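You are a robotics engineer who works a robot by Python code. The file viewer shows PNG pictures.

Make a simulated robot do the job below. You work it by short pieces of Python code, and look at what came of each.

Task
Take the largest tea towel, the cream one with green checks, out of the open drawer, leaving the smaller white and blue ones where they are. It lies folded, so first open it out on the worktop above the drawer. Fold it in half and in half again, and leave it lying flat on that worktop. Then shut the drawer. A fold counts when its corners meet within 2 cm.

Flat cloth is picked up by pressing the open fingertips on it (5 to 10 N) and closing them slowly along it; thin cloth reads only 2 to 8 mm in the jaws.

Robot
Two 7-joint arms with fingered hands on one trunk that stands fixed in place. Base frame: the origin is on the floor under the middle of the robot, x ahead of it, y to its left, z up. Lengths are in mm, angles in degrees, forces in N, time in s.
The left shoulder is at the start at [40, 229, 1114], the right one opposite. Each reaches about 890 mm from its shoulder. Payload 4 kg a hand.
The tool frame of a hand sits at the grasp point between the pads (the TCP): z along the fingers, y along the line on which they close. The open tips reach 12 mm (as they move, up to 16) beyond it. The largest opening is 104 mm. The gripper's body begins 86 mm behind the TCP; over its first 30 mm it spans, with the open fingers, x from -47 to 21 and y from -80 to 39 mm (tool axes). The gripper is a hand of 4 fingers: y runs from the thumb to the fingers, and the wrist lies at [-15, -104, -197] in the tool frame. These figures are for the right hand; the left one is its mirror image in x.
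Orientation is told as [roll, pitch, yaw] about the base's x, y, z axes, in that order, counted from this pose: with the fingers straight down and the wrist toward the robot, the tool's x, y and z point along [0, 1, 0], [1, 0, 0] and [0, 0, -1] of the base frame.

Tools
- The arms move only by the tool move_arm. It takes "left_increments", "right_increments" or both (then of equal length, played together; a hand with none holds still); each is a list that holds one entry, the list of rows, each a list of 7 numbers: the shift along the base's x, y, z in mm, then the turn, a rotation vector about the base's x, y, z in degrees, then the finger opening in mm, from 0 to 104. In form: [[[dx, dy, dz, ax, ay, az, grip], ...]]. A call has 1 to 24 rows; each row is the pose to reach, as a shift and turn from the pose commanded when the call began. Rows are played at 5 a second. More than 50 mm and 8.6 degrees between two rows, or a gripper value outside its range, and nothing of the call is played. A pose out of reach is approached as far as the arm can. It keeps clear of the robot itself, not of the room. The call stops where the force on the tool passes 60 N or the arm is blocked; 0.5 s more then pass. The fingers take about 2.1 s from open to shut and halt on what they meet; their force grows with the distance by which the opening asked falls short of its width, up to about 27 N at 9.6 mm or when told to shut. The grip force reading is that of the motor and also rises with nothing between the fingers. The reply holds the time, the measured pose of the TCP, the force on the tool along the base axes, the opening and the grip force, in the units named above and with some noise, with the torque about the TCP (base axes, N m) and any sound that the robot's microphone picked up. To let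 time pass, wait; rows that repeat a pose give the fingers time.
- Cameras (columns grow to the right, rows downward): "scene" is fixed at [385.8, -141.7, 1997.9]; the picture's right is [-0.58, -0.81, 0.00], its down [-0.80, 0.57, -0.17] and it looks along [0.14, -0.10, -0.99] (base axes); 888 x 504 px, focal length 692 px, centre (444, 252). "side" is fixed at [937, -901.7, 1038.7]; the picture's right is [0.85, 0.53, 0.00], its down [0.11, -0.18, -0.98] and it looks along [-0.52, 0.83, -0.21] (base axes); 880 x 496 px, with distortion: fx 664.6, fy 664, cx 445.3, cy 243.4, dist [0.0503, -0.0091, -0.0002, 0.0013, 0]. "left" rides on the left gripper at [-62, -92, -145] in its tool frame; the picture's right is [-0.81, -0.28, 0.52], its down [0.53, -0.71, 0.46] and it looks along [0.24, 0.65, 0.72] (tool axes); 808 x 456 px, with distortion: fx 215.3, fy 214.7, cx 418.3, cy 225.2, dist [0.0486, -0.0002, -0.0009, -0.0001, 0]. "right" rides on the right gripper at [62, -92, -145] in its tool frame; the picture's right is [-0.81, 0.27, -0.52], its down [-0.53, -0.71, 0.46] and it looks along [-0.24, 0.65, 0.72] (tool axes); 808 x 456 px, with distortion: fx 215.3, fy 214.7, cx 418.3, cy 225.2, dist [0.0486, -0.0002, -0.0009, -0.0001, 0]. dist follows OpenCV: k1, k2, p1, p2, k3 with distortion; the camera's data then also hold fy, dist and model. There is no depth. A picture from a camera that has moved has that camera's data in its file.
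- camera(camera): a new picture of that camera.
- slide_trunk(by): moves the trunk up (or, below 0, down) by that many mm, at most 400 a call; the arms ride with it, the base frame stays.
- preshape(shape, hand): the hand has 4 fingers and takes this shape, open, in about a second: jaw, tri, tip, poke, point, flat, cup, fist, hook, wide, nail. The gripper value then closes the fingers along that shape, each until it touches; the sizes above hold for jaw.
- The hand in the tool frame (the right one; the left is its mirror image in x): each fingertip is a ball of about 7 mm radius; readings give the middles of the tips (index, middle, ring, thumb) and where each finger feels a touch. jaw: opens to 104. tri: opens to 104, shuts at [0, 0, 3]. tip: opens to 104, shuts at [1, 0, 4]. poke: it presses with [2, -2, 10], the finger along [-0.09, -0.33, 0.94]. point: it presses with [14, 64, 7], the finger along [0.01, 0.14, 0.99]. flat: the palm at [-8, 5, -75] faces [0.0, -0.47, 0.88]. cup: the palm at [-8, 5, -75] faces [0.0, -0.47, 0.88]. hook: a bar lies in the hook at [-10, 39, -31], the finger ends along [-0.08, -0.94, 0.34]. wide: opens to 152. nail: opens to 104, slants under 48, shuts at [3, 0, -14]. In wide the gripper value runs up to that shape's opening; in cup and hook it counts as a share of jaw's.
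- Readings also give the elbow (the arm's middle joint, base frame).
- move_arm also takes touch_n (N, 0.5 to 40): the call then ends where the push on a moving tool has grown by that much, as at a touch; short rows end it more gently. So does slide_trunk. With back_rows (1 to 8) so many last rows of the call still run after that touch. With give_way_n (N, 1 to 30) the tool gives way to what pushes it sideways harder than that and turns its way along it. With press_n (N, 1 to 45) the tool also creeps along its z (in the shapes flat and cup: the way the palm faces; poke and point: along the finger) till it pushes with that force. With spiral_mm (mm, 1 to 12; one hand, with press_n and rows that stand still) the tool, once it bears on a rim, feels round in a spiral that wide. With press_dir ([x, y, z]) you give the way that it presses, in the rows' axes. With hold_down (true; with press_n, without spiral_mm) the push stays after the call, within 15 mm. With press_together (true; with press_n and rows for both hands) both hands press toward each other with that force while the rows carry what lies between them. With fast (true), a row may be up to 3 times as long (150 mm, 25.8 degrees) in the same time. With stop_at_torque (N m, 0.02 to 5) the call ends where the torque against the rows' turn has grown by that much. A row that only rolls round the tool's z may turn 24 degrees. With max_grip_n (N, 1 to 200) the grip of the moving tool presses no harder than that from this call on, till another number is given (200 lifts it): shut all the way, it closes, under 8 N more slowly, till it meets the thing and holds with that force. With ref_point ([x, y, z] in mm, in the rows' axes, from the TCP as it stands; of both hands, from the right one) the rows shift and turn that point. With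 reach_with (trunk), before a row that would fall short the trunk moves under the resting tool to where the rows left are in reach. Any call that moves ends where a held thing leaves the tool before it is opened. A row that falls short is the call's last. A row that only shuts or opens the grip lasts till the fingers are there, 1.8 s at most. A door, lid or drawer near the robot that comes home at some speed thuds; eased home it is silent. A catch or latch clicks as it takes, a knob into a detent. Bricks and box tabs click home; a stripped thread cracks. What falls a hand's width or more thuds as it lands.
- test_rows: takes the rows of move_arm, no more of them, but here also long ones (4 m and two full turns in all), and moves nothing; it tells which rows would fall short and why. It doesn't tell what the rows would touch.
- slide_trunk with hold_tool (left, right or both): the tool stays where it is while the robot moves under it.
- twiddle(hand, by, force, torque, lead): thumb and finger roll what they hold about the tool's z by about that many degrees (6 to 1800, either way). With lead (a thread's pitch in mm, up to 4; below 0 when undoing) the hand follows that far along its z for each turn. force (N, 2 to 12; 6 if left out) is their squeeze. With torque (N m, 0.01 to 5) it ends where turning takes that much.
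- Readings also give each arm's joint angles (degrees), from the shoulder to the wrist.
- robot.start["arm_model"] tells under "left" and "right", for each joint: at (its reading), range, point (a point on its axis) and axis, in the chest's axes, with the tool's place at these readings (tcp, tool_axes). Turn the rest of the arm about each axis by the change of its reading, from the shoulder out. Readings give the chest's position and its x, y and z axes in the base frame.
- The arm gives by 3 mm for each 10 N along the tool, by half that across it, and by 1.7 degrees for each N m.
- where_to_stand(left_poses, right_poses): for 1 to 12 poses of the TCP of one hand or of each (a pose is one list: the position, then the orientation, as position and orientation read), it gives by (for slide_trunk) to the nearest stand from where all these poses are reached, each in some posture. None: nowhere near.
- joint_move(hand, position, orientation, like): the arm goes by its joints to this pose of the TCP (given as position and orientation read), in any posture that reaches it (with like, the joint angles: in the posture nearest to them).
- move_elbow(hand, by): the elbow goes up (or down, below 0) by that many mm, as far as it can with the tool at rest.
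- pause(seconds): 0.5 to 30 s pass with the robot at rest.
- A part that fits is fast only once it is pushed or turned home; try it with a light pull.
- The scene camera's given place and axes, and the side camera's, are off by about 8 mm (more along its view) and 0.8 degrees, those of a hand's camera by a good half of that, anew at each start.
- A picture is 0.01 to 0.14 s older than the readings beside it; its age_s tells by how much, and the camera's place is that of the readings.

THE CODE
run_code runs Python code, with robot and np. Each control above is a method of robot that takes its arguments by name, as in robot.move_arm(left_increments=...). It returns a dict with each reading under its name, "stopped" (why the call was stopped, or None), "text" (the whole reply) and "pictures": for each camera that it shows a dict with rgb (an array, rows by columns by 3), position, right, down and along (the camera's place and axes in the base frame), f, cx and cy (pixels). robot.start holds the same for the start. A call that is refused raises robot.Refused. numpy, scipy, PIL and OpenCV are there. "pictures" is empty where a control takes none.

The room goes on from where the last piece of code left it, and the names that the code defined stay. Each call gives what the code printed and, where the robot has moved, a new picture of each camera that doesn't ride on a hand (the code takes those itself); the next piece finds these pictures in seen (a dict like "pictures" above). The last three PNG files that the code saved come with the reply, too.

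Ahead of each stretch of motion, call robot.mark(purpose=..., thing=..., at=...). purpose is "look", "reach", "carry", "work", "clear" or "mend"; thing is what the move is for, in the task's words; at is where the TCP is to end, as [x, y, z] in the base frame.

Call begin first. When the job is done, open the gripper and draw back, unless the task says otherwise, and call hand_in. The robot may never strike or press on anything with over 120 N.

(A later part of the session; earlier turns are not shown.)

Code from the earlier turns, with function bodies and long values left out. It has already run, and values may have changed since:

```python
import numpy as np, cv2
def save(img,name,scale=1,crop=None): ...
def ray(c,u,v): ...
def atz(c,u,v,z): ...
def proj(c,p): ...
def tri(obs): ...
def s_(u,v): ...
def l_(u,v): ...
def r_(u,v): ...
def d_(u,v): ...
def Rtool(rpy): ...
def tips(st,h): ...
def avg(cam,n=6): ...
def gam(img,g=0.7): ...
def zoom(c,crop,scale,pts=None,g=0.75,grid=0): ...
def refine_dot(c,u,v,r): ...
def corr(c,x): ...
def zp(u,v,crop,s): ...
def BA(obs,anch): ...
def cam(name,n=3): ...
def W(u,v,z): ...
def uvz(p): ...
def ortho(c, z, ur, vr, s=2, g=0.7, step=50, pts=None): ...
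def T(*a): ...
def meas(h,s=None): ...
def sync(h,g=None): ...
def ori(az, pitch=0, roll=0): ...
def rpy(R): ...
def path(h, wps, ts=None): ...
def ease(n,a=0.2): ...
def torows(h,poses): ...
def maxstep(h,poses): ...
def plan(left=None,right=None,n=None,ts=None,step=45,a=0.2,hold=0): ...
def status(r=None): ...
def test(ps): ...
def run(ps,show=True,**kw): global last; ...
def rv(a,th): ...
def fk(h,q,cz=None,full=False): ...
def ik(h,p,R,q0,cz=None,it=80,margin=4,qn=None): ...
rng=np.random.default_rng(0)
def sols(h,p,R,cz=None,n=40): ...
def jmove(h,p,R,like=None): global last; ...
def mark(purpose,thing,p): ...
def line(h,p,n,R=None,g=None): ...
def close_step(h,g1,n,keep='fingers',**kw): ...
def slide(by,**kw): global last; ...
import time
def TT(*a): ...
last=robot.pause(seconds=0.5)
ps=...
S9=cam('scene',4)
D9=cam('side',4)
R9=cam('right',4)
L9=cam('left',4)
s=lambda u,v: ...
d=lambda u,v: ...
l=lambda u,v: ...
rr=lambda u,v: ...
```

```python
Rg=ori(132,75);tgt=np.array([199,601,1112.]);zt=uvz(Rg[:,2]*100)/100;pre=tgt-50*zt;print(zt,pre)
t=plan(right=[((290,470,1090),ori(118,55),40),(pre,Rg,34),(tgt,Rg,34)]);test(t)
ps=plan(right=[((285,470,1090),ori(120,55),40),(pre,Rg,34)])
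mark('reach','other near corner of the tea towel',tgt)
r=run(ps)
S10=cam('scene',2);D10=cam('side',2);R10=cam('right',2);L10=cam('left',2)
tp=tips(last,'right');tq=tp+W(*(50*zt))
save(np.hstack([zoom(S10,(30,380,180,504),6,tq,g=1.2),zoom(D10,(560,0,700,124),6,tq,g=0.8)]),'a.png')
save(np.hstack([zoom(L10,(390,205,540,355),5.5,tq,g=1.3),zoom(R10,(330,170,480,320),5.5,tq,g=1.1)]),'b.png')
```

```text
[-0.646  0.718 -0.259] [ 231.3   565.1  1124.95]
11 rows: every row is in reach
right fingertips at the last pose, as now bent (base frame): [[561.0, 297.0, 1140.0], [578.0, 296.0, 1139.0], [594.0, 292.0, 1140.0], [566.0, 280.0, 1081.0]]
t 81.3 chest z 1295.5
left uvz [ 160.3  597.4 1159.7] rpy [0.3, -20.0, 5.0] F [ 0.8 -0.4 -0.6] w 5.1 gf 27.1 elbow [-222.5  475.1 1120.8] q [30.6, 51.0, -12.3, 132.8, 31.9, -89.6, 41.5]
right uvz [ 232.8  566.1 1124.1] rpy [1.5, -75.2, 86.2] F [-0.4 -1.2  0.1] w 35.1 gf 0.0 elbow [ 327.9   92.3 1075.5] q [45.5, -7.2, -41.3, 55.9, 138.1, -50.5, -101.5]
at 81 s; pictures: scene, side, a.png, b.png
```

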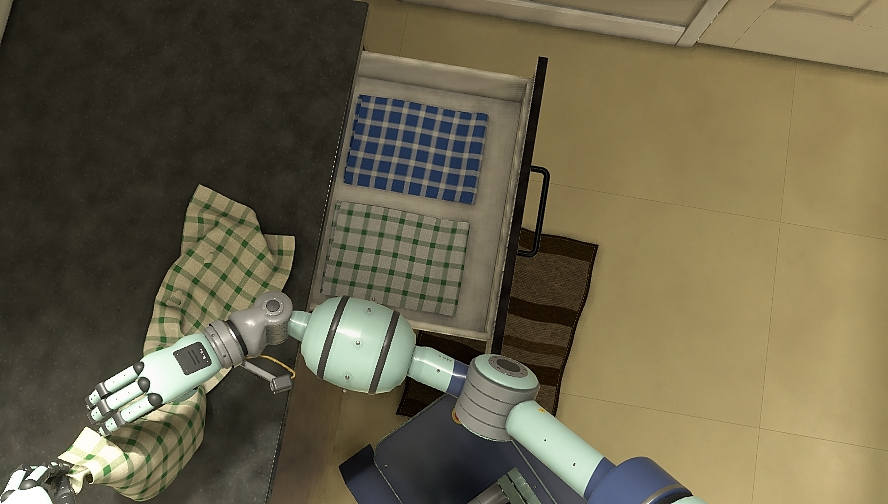

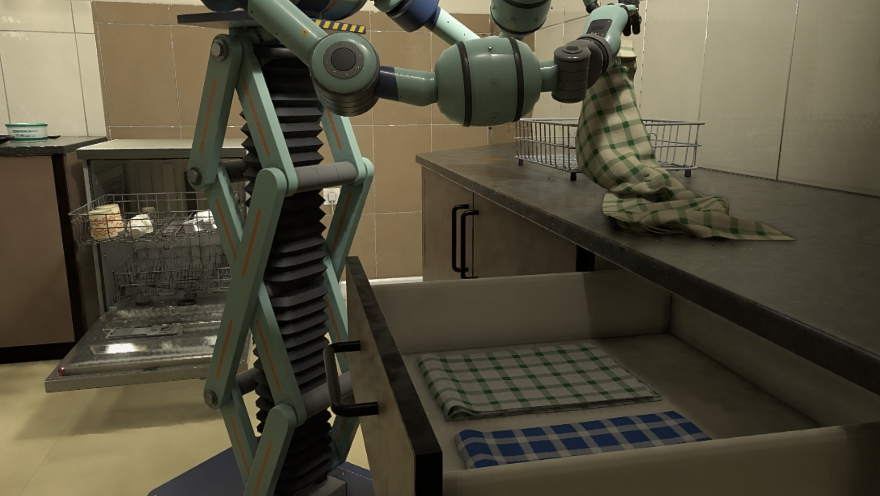

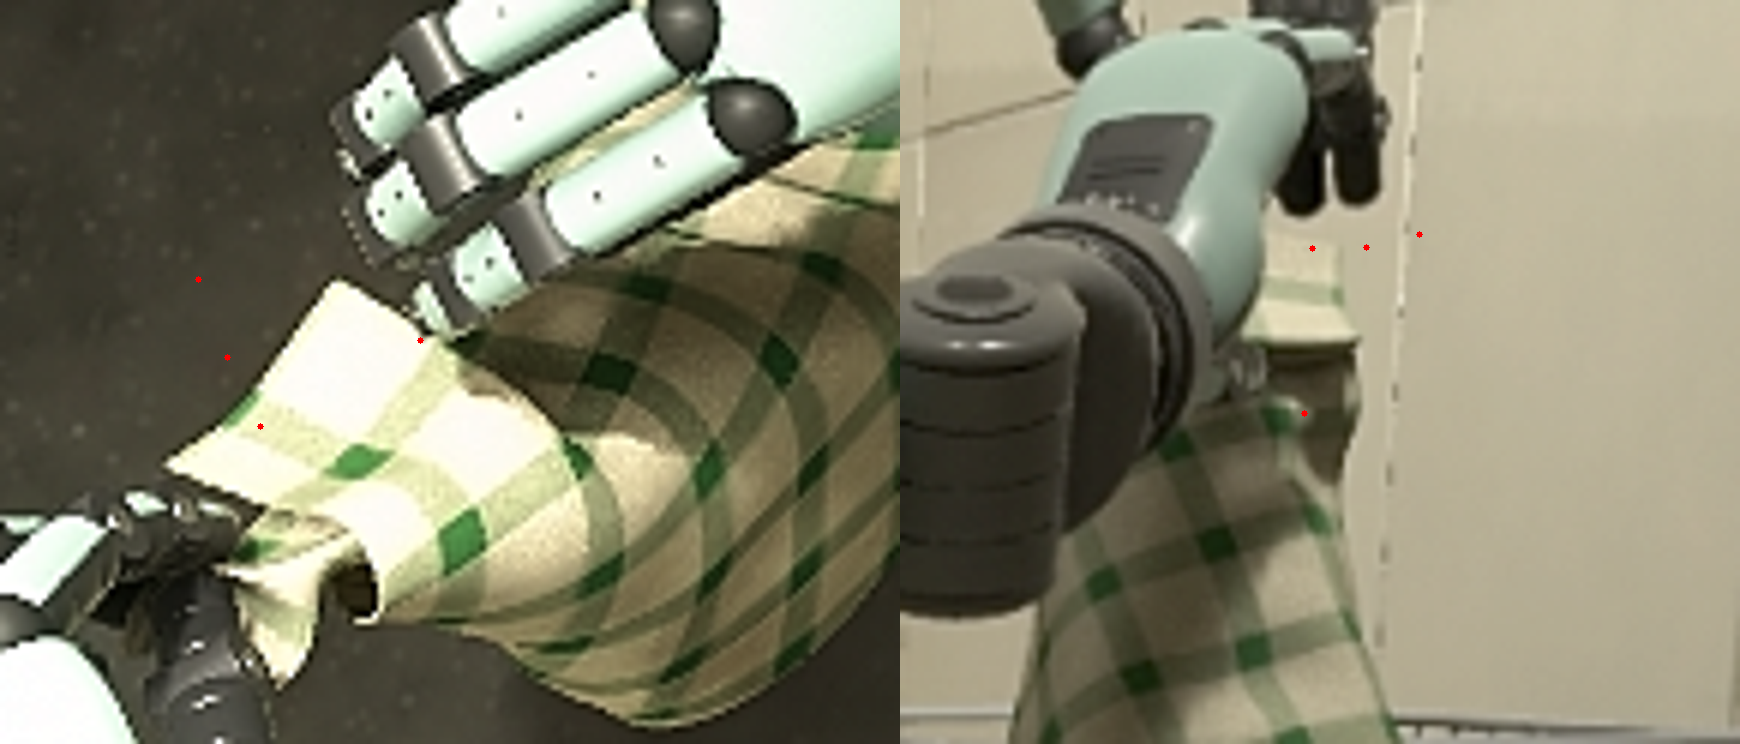

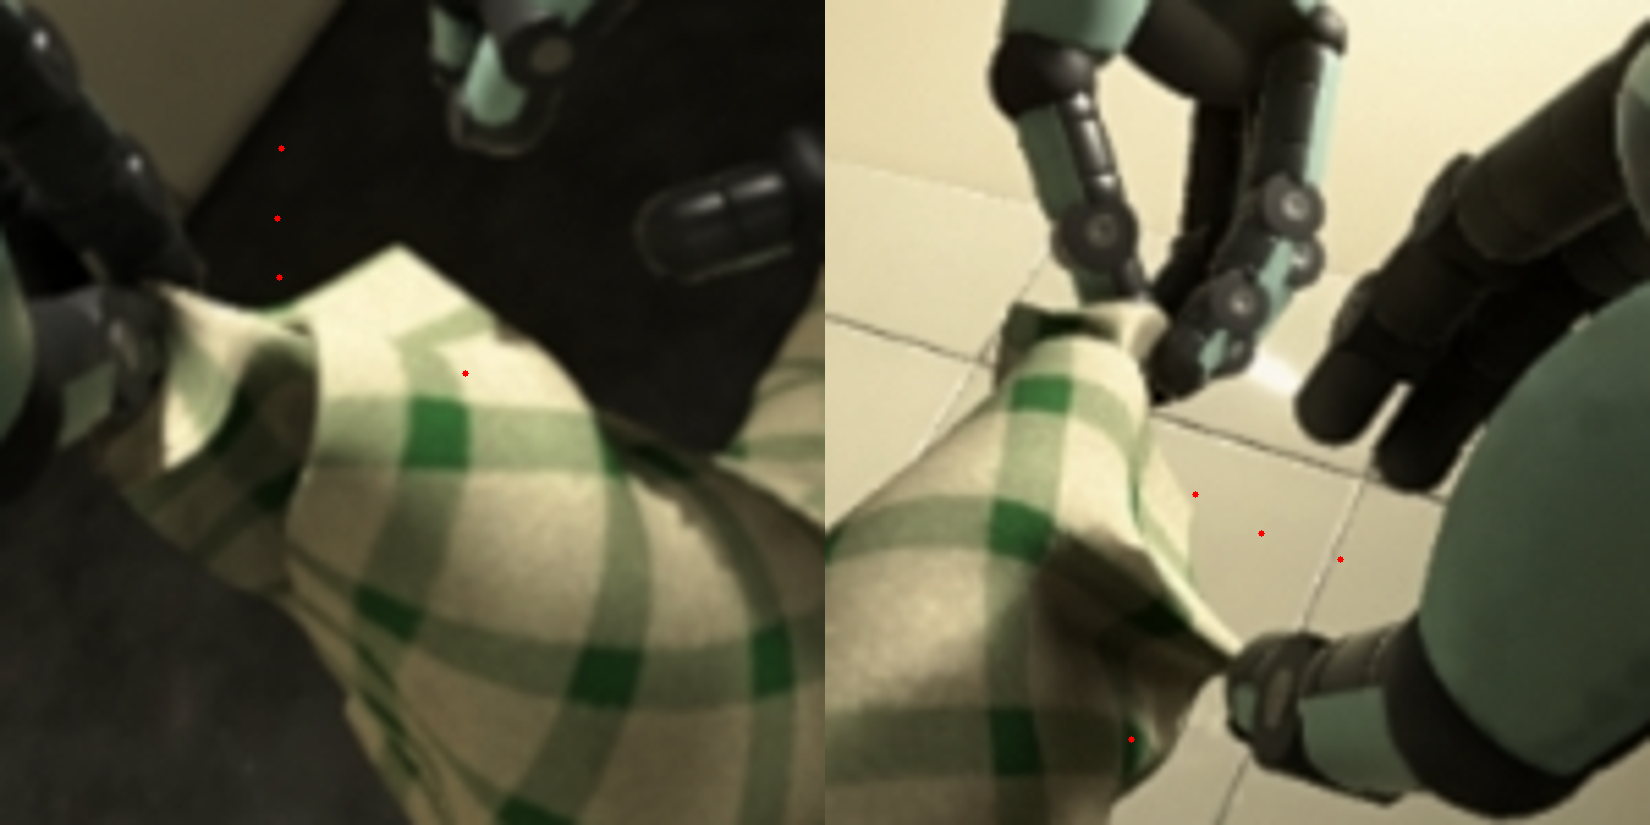

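```python
r=run(plan(right=[((197,598,1118),None,32)],n=6),show=False)
mark('work','other near corner of the tea towel',(197,598,1116))
R10=cam('right',1)
r=run(plan(right=[((197,598,1115),None,0)],n=6,hold=2))
S11=cam('scene',1);D11=cam('side',1);R11=cam('right',1);L11=cam('left',1)
print(last['right_fingertips'])
save(np.hstack([zoom(R10,(350,170,500,320),5.5,g=1.1),zoom(R11,(350,170,500,320),5.5,g=1.1)]),'a.png')
save(np.hstack([zoom(L11,(390,205,540,355),5.5,g=1.3),zoom(S11,(30,354,180,504),5.5,g=1.1)]),'b.png')
```

```text
t 87.4 chest z 1296.0
left uvz [ 160.2  597.5 1159.7] rpy [0.3, -20.0, 5.0] F [-0.1  0.2 -1.5] w 5.1 gf 26.4 elbow [-222.5  475.1 1120.8] q [30.5, 51.0, -12.2, 132.8, 31.9, -89.5, 41.5]
right uvz [ 198.5  598.4 1114.2] rpy [1.5, -75.2, 86.2] F [0.1 0.7 0.3] w 1.1 gf 26.6 elbow [ 322.5  125.5 1108.5] q [52.9, -10.8, -55.2, 44.3, 158.8, -49.0, -115.0]
[[8.7, 7.6, 4.5], [-10.6, 3.6, 0.5], [-26.1, 2.9, 0.2], [-1.1, 3.5, -1.1]]
at 88 s; pictures: scene, side, a.png, b.png
```

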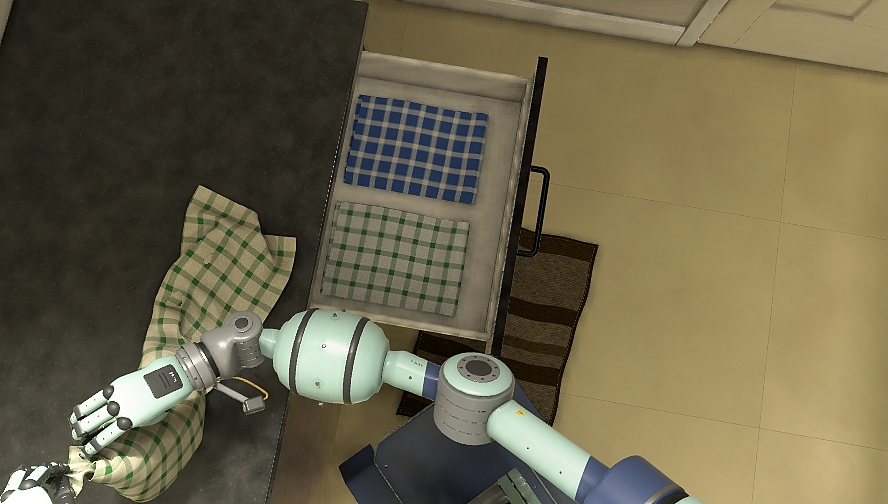

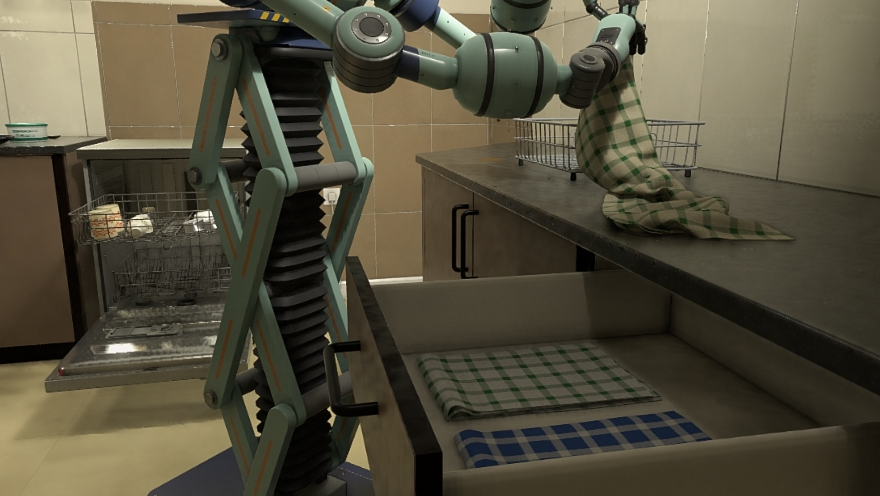

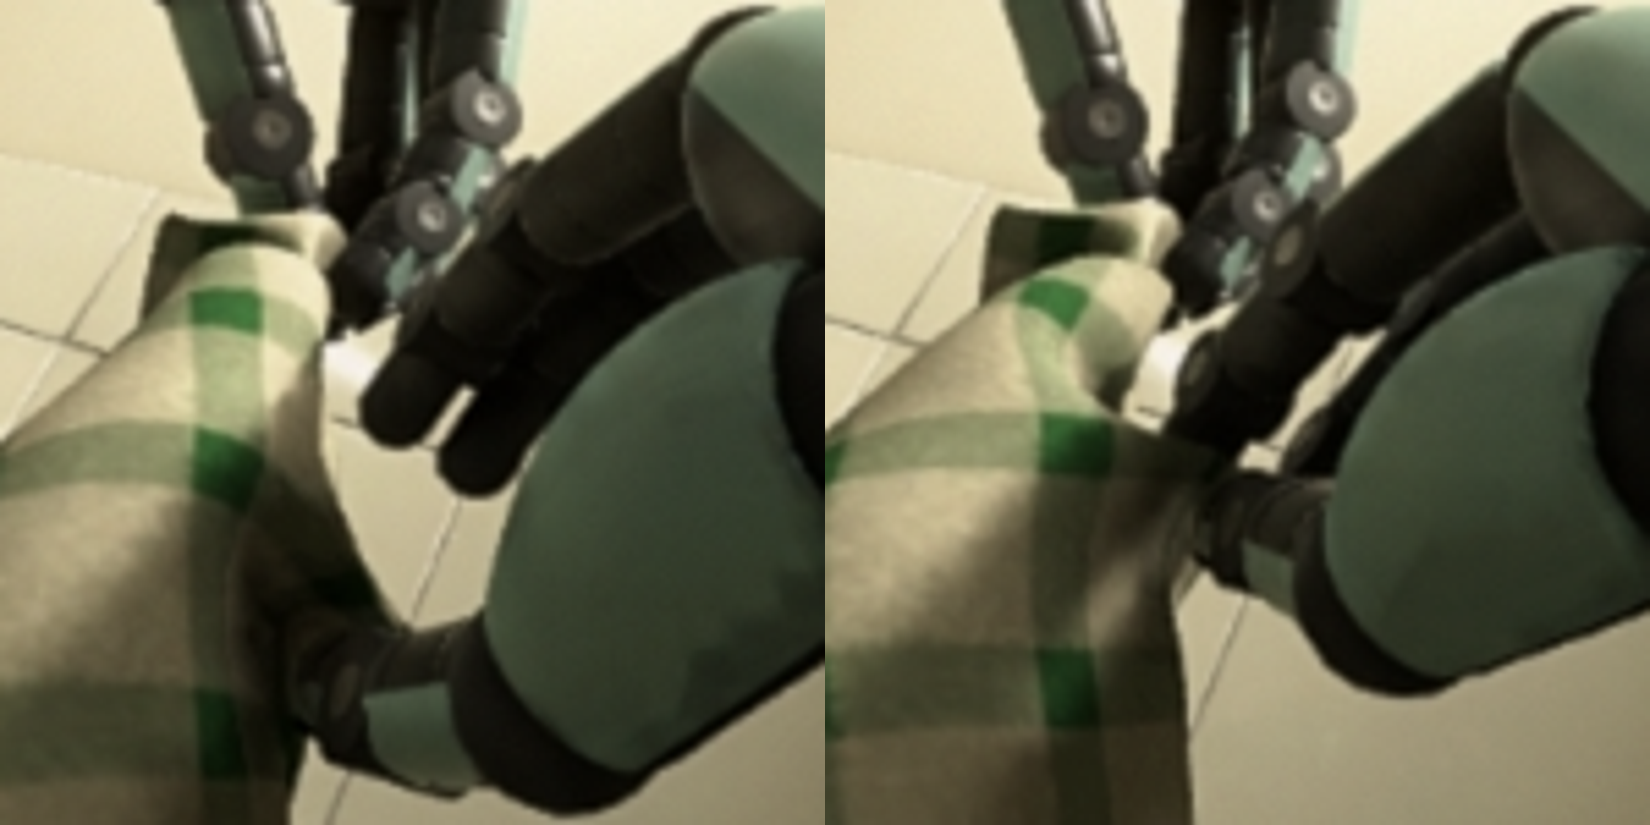

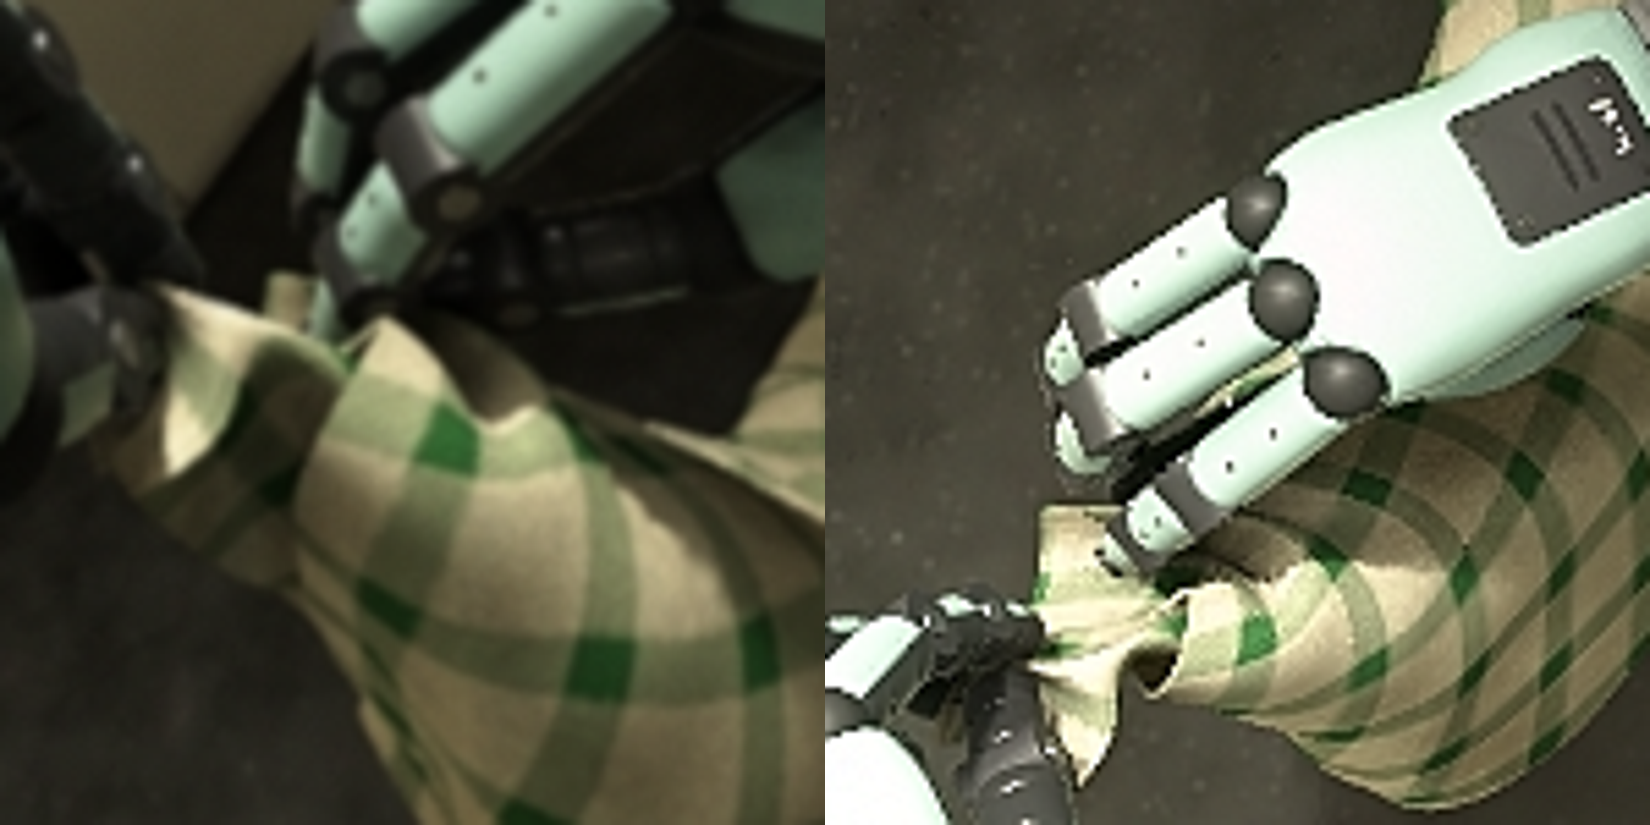

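```python
mark('work','open out the tea towel',(240,480,1150))
ps=plan(right=[((228,562,1116),ori(130,73),0),((245,480,1150),ori(116,62),0)],left=[((160,606,1163),None,0),((170,670,1190),ori(54,28),0)],step=25)
test(ps)
r=run(ps)
time.sleep(0.5)
S11=cam('scene',1);D11=cam('side',1);R11=cam('right',1);L11=cam('left',1)
print(last['right_fingertips'],last['left_fingertips'])
save(zoom(R11,(200,100,560,400),3.5,g=1.1),'a.png')
save(zoom(L11,(340,150,808,456),3,g=1.1),'b.png')
```

```text
7 rows: every row is in reach
left fingertips at the last pose, as now bent (base frame): [[601.0, 349.0, 1191.0], [600.0, 366.0, 1192.0], [590.0, 382.0, 1192.0], [590.0, 356.0, 1191.0]]
right fingertips at the last pose, as now bent (base frame): [[508.0, 177.0, 1156.0], [525.0, 166.0, 1152.0], [540.0, 160.0, 1152.0], [515.0, 167.0, 1153.0]]
t 89.8 chest z 1296.7
left uvz [ 170.1  667.3 1189.9] rpy [0.2, -28.1, 9.0] F [ 0.1  0.4 -1.3] w 5.0 gf 26.5 elbow [-212.2  475.8 1126.4] q [33.3, 50.3, -11.7, 123.7, 25.9, -80.5, 38.6]
right uvz [ 248.2  479.8 1148.9] rpy [0.9, -62.5, 70.9] F [0.6 0.6 0. ] w 1.2 gf 27.2 elbow [ 460.9  -15.3 1117.6] q [54.8, 23.1, -70.6, 102.1, 144.3, -0.9, -85.4]
[[8.7, 7.6, 4.5], [-10.6, 3.6, 0.5], [-26.1, 2.9, 0.2], [-1.1, 3.5, -1.1]] [[-7.5, 8.8, 3.5], [9.6, 10.7, 4.2], [27.1, 2.8, -0.1], [2.1, -0.5, -1.7]]
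at 91 s; pictures: scene, side, a.png, b.png
```

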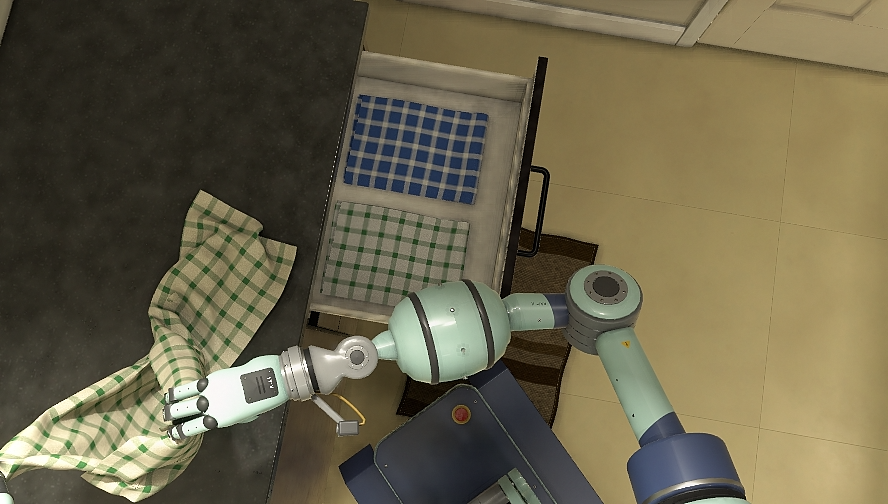

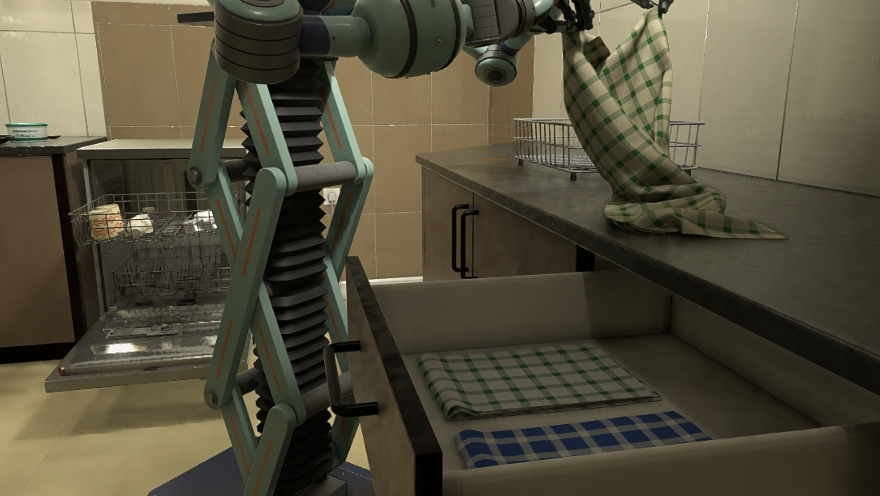

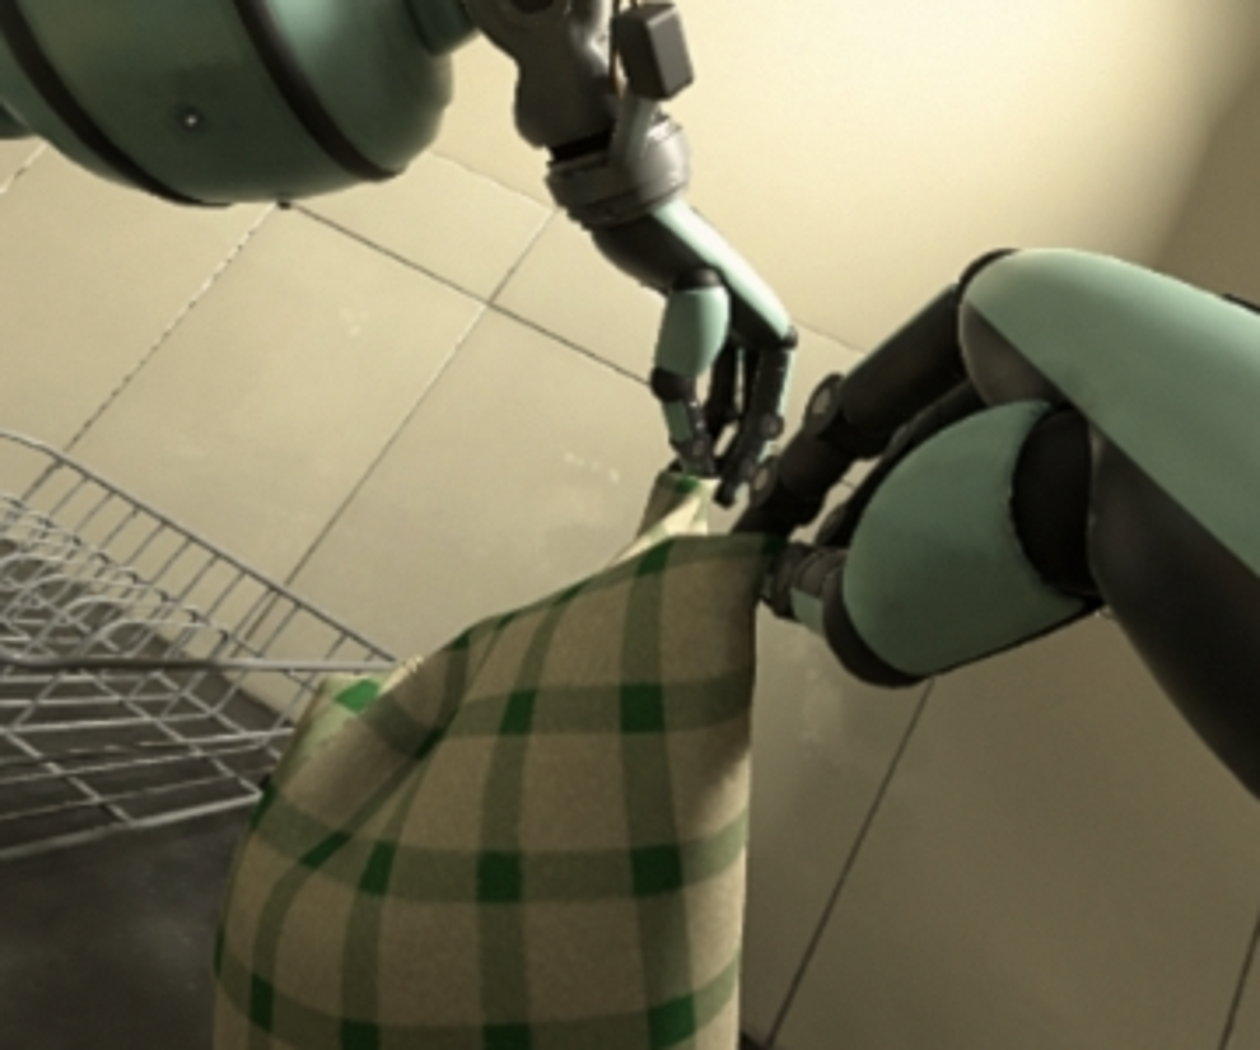

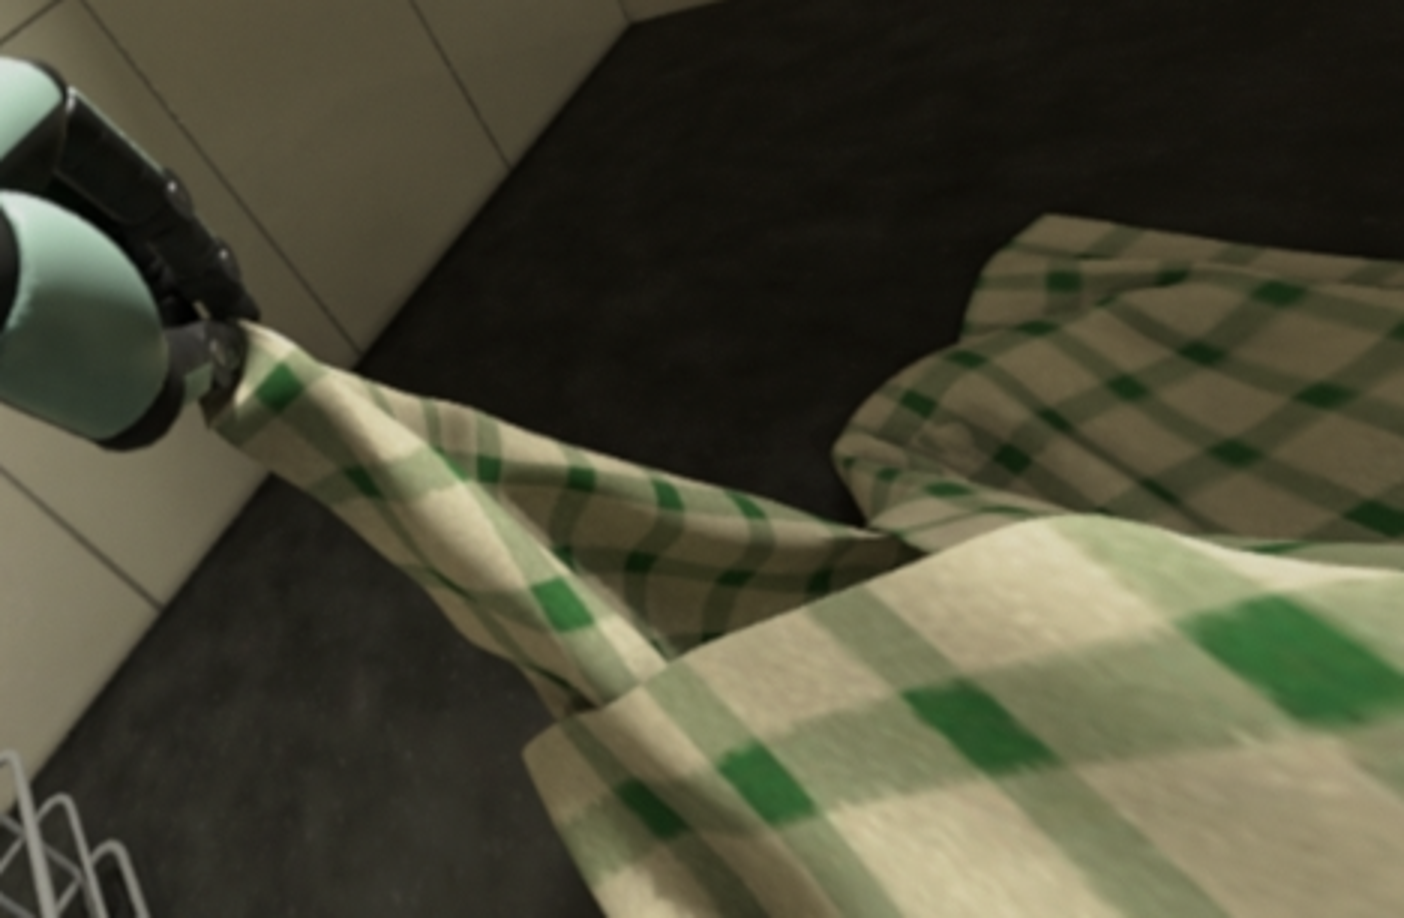

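```python
def simchain(rows,par,L=0.61,N=20,T=None,rec=False):
    # rows: (B,K,2) hand u,z in m (row 0 = start), par: (B,4) quad drag, lin damping, mu, filter omega
    B,K,_=rows.shape;dt=0.002;l=L/N;T=T or (K-1)*0.2+0.5
    x=np.zeros((B,N+1,2));x[:,:,0]=rows[:,0,0:1];x[:,:,1]=rows[:,0,1:2]-np.arange(N+1)*l
    v=np.zeros_like(x);hp=rows[:,0].copy();hv=np.zeros((B,2));om=par[:,3:4];out=[]
    w=np.ones(N+1);w[0]=0;w[-1]=2
    for s in range(int(T/dt)):
        t=s*dt/0.2;i=min(int(t),K-2);f=min(t-i,1);tg=rows[:,i]*(1-f)+rows[:,i+1]*f
        hv+=dt*(om**2*(tg-hp)-2*om*hv);hp+=dt*hv
        tn=np.gradient(x,axis=1);tn/=np.linalg.norm(tn,axis=2,keepdims=True)+1e-9;nn=tn[...,::-1]*[1,-1]
        vn=(v*nn).sum(2,keepdims=True)
        a=-par[:,0,None,None]*abs(vn)*vn*nn-par[:,1,None,None]*v;a[...,1]-=9.81
        c=(x[:,:-2]-2*x[:,1:-1]+x[:,2:])*(9.81*0.022**3/l**4);a[:,:-2]-=c;a[:,1:-1]+=2*c;a[:,2:]-=c
        p=x+dt*(v+dt*a);p[:,0]=hp;pen=np.zeros((B,N+1))
        for it in range(6):
            for o in (0,1):
                d=p[:,o+1::2]-p[:,o:-1:2];n_=np.linalg.norm(d,axis=2,keepdims=True);e=d*(1-l/n_);wa=w[o:-1:2,None];wb=w[o+1::2,None]
                p[:,o:-1:2]+=e*wa/(wa+wb);p[:,o+1::2]-=e*wb/(wa+wb)
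            dp=np.maximum(0.861-p[...,1],0);p[...,1]+=dp;pen+=dp
        dx=p[...,0]-x[...,0];p[...,0]-=np.sign(dx)*np.minimum(abs(dx),par[:,2,None]*pen)
        v=(p-x)/dt;x=p
        if rec and s%50==0: out.append(x.copy())
    return (x,out) if rec else x
PARS=np.array([[0,0.2,0.4,14],[0,1.0,0.5,10],[3.5,0.3,0.4,10],[3.5,0.3,0.7,14],[6,0.5,0.5,12]])
SL=np.array([-133,191,1296.])
def feas(r,vl=850):
    return (np.linalg.norm(np.diff(r,axis=0),axis=1).max()<=148.5) and np.linalg.norm(np.c_[r[:,0]-SL[0],np.full(len(r),vl-SL[1]),r[:,1]-SL[2]],axis=1).max()<=862
def fix(r,vl=850):
    r=r.copy()
    for i in range(1,len(r)):
        for _ in range(5):
            d=r[i]-r[i-1];n=np.linalg.norm(d)
            if n>148: r[i]=r[i-1]+d*148/n
            q=r[i]-SL[[0,2]];m=np.sqrt(860**2-(vl-SL[1])**2)
            if np.linalg.norm(q)>m: r[i]=SL[[0,2]]+q*m/np.linalg.norm(q)
    return r
def score(cands):
    R_=np.repeat(np.array(cands),len(PARS),0)/1000;P_=np.tile(PARS,(len(cands),1))
    x=simchain(R_,P_)*1000
    return x[:,-1,0].reshape(len(cands),-1),x[:,:,0].max(1).reshape(len(cands),-1)
mean=np.array([[40,1490],[150,1490],[290,1485],[385,1430],[390,1290],[340,1160],[270,1060.]]);sd=np.ones_like(mean)*40;sd[0]=[0,25]
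t0=time.time()
for g in range(6):
    C=[mean+sd*rng.standard_normal(mean.shape)*(k>0) for k in range(60)]
    for c in C: c[0,1]=max(c[0,1],1485)
    C=[fix(c) for c in C]
    tip,mx=score(C);sc=np.minimum(tip,720).mean(1)+np.minimum(tip,720).min(1)-0.5*(mx-tip).mean(1);o=np.argsort(-sc)[:8]
    mean=np.array(C)[o].mean(0);sd=0.6*np.array(C)[o].std(0)+0.4*sd
    print(g,tip[o[0]].round(0),mx[o[0]].round(0),round(time.time()-t0))
best=C[o[0]];print(best.round(0).tolist())
```

```text
0 [522. 409. 309. 312. 245.] [583. 562. 492. 494. 459.] 8
1 [669. 416. 313. 327. 268.] [669. 537. 496. 510. 481.] 14
2 [533. 638. 368. 457. 334.] [533. 638. 521. 488. 426.] 21
3 [569. 617. 442. 473. 379.] [569. 617. 533. 534. 471.] 28
4 [563. 629. 516. 545. 421.] [563. 629. 516. 545. 482.] 34
5 [523. 626. 531. 552. 459.] [523. 626. 531. 552. 490.] 40
[[40.0, 1485.0], [163.0, 1403.0], [305.0, 1411.0], [345.0, 1545.0], [357.0, 1527.0], [368.0, 1380.0], [349.0, 1233.0]]
at 91 s; pictures: none, as the robot has not moved
```

```python
import shutil,importlib.util,os
print(shutil.which('gcc'),shutil.which('cc'),importlib.util.find_spec('numba'),os.cpu_count())
for ub in (40,-60,-150):
    ps=plan(left=[((200,830,1400),ori(56,50),0),((300,850,1600),ori(58,72),0),((ub,850,1650),ori(62,72),0)],right=[((230,440,1400),ori(105,58),0),((300,435,1600),ori(100,62),0),((ub,435,1650),ori(108,62),0)])
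    test(ps)
```

```text
None None None 2
25 rows: every row is in reach
left fingertips at the last pose, as now bent (base frame): [[633.0, 569.0, 1657.0], [629.0, 585.0, 1659.0], [618.0, 600.0, 1654.0], [624.0, 575.0, 1650.0]]
right fingertips at the last pose, as now bent (base frame): [[332.0, 290.0, 1656.0], [347.0, 277.0, 1652.0], [362.0, 269.0, 1652.0], [338.0, 280.0, 1653.0]]
29 rows: every row is in reach
left fingertips at the last pose, as now bent (base frame): [[562.0, 640.0, 1657.0], [558.0, 656.0, 1659.0], [547.0, 670.0, 1654.0], [553.0, 646.0, 1650.0]]
right fingertips at the last pose, as now bent (base frame): [[261.0, 361.0, 1656.0], [276.0, 347.0, 1652.0], [291.0, 340.0, 1652.0], [267.0, 350.0, 1653.0]]
34 rows: every row is in reach
left fingertips at the last pose, as now bent (base frame): [[499.0, 703.0, 1657.0], [494.0, 719.0, 1659.0], [483.0, 734.0, 1654.0], [489.0, 709.0, 1650.0]]
right fingertips at the last pose, as now bent (base frame): [[197.0, 424.0, 1656.0], [213.0, 411.0, 1652.0], [227.0, 403.0, 1652.0], [203.0, 413.0, 1653.0]]
at 91 s; pictures: scene, side
```

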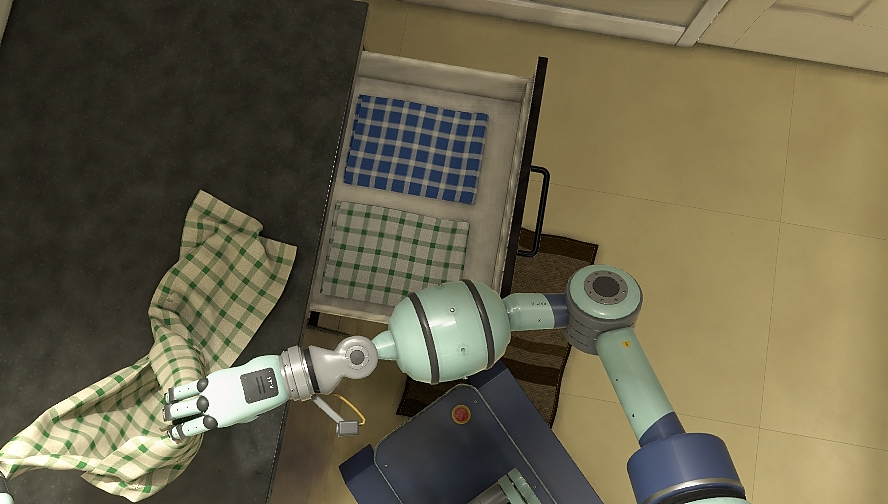

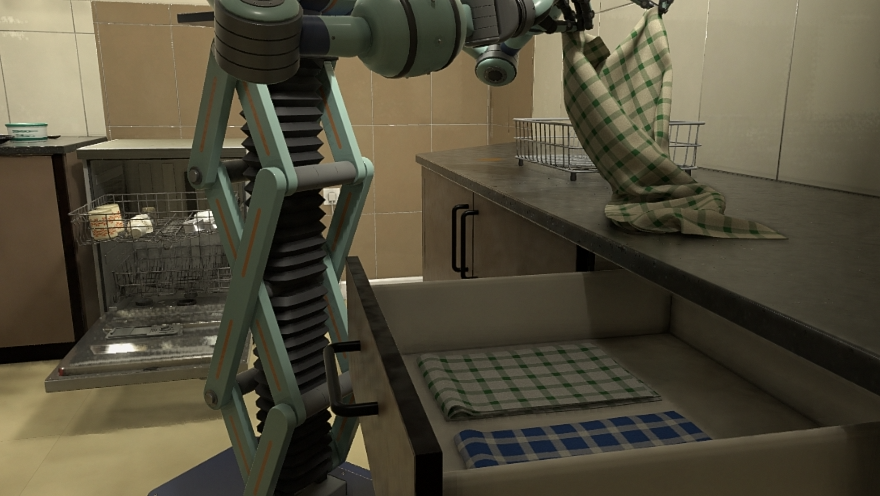

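```python
ps=plan(left=[((185,770,1260),ori(55,38),0),((205,835,1400),ori(56,54),0),((220,845,1560),ori(58,68),0)],right=[((240,445,1240),ori(110,60),0),((228,438,1400),ori(104,60),0),((220,437,1560),ori(100,60),0)],step=40)
test(ps)
mark('work','open out the tea towel',(220,845,1560))
r=run(ps)
seq=[];tt=[];t0=time.time()
for i in range(12):
    seq.append(robot.camera(camera='side')['pictures']['side']);tt.append(time.time()-t0)
print(np.round(tt,2))
save(np.vstack([np.hstack([gam(s['rgb'],.6)[0:240,500:840] for s in seq[k:k+4]]) for k in (0,4,8)]),'a.png')
L12=cam('left',1);R12=cam('right',1)
save(L12['rgb'],'b.png',1.5);save(R12['rgb'],'c.png',1.5)
```

```text
14 rows: every row is in reach
left fingertips at the last pose, as now bent (base frame): [[758.0, 438.0, 1567.0], [755.0, 455.0, 1569.0], [745.0, 470.0, 1564.0], [748.0, 445.0, 1560.0]]
right fingertips at the last pose, as now bent (base frame): [[463.0, 166.0, 1565.0], [476.0, 150.0, 1562.0], [489.0, 141.0, 1562.0], [467.0, 154.0, 1563.0]]
t 93.8 chest z 1296.3
left uvz [ 219.7  840.7 1562.3] rpy [0.4, -68.0, 12.5] F [-0.  -6.4 -0.5] w 4.4 gf 27.1 elbow [ -62.7  526.2 1283.3] q [82.1, 35.4, -18.4, 75.6, 15.7, -47.0, 17.1]
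right uvz [ 222.1  439.3 1560.9] rpy [-0.4, -60.2, 55.5] F [ 0.2  4.9 -0.6] w 0.9 gf 27.5 elbow [ 324.3 -103.8 1616.4] q [162.6, 15.8, -124.9, 106.4, 166.4, 20.5, -11.0]
[ 1.6   3.24  4.87  6.33  7.86  9.66 11.35 13.05 14.93 16.46 18.15 19.82]
at 97 s; pictures: scene, side, a.png, b.png, c.png
```

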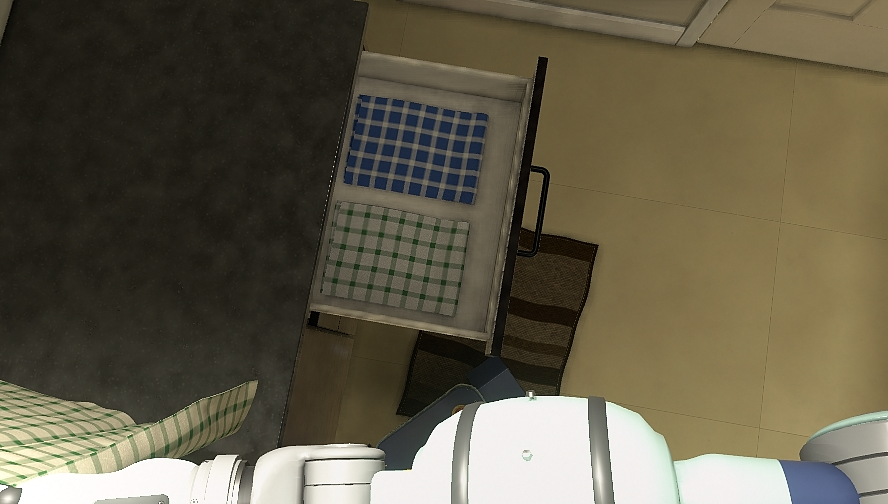

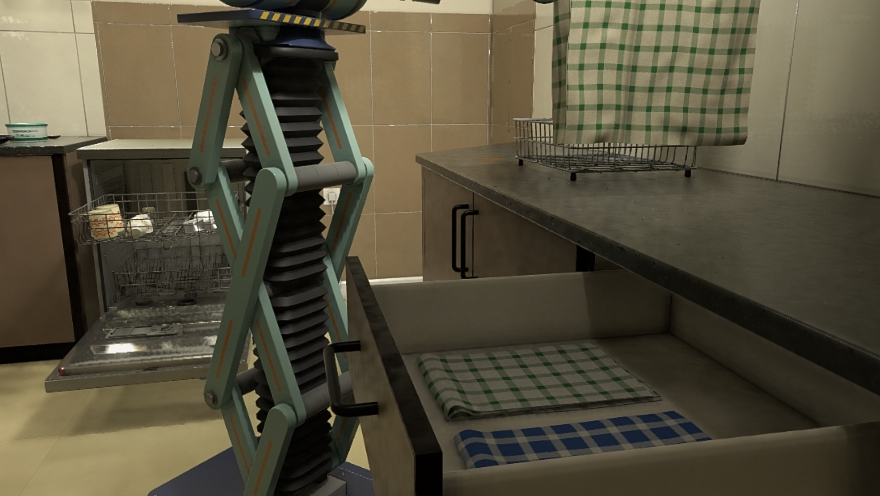

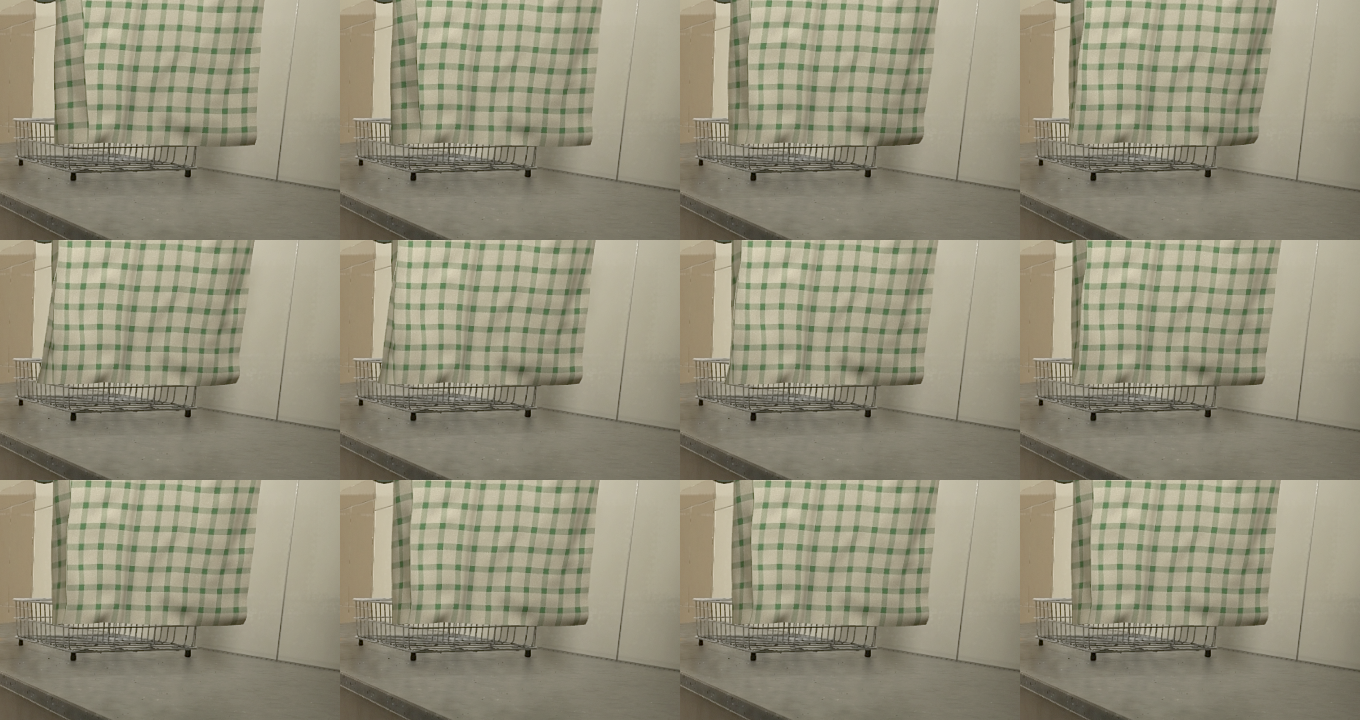

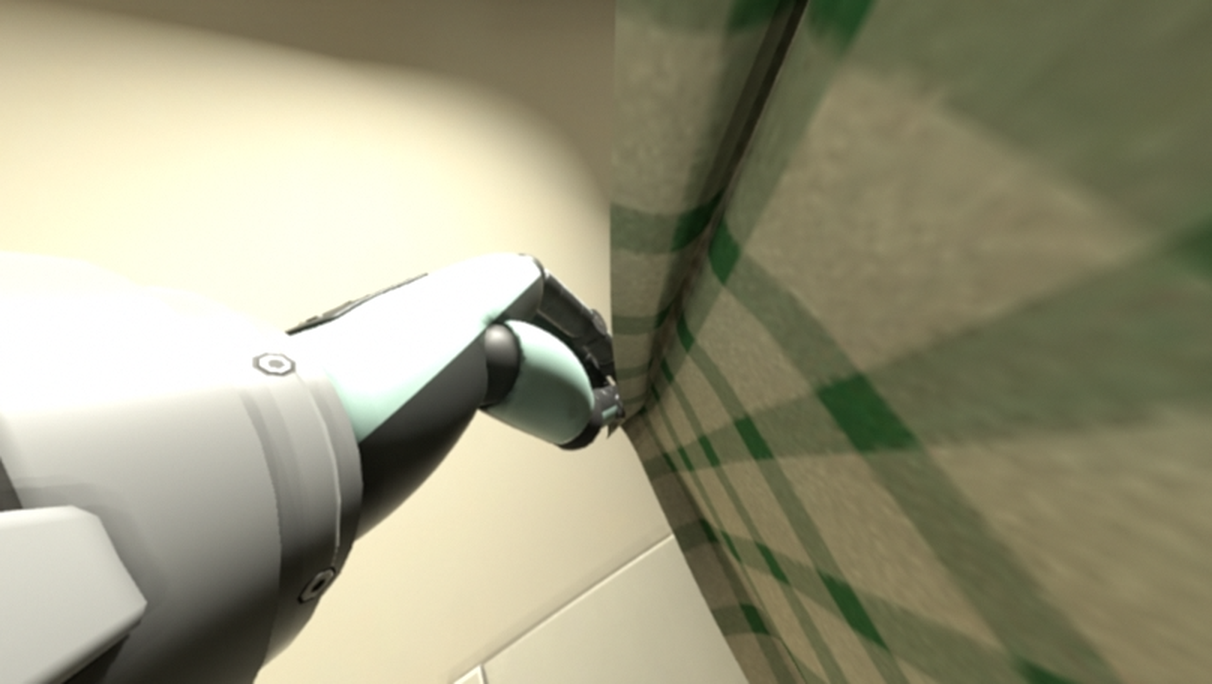

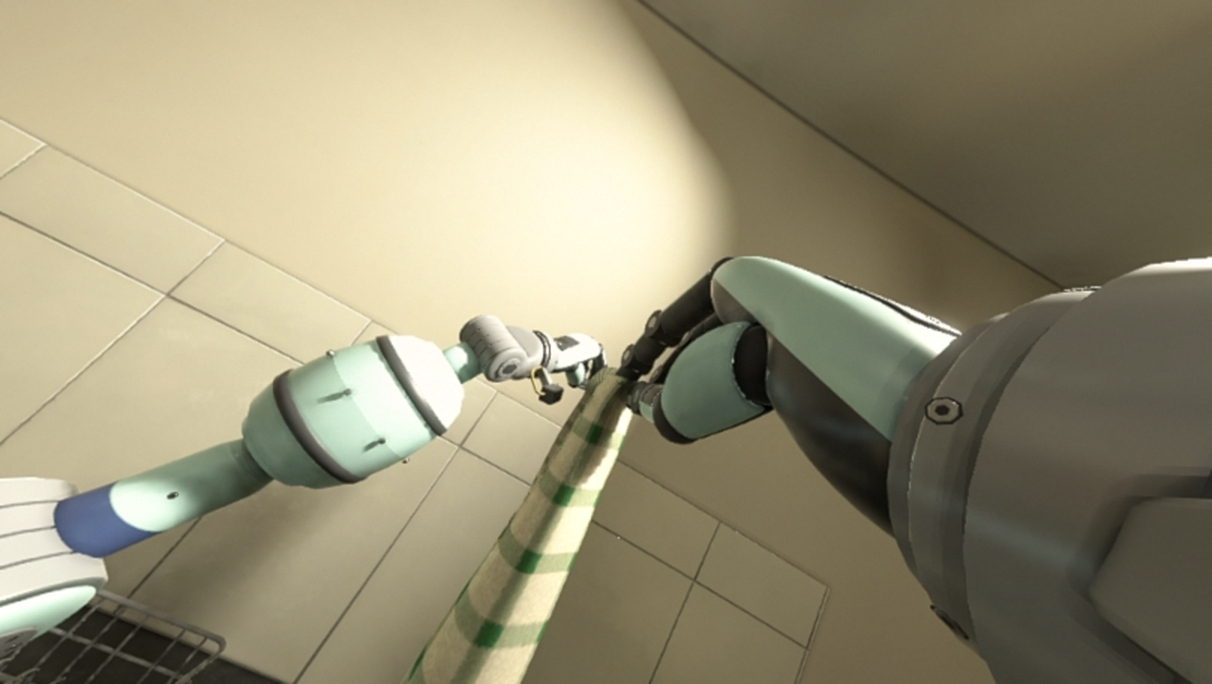

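```python
D12=cam('side',4);S12=cam('scene',3)
save(zoom(D12,(530,0,780,170),6,g=0.6),'a.png');save(zoom(S12,(0,360,300,504),5,g=0.9),'b.png')
for s_q in seq+[D12]:
    im=s_q['rgb'].astype(float);row=im[122:132].mean(0);gr=np.abs(np.diff(row[:,2]));x=700+np.argmax(gr[700:775]*(np.diff(row[:,2])[700:775]>0));print(x,end=' ')
print()
print(uvz(atz(S12,257,381,950)),uvz(atz(D12,555,143,950)))
print(TT((S12,257,381),(D12,555,143)))
```

```text
756 724 736 738 732 734 735 736 720 722 740 739 720 
[295.9 450.2 950. ] [ 58.8 532.2 950. ]
(array([295.4, 440.2, 968.6]), [5.3, 5.3])
at 98 s; pictures: a.png, b.png
```

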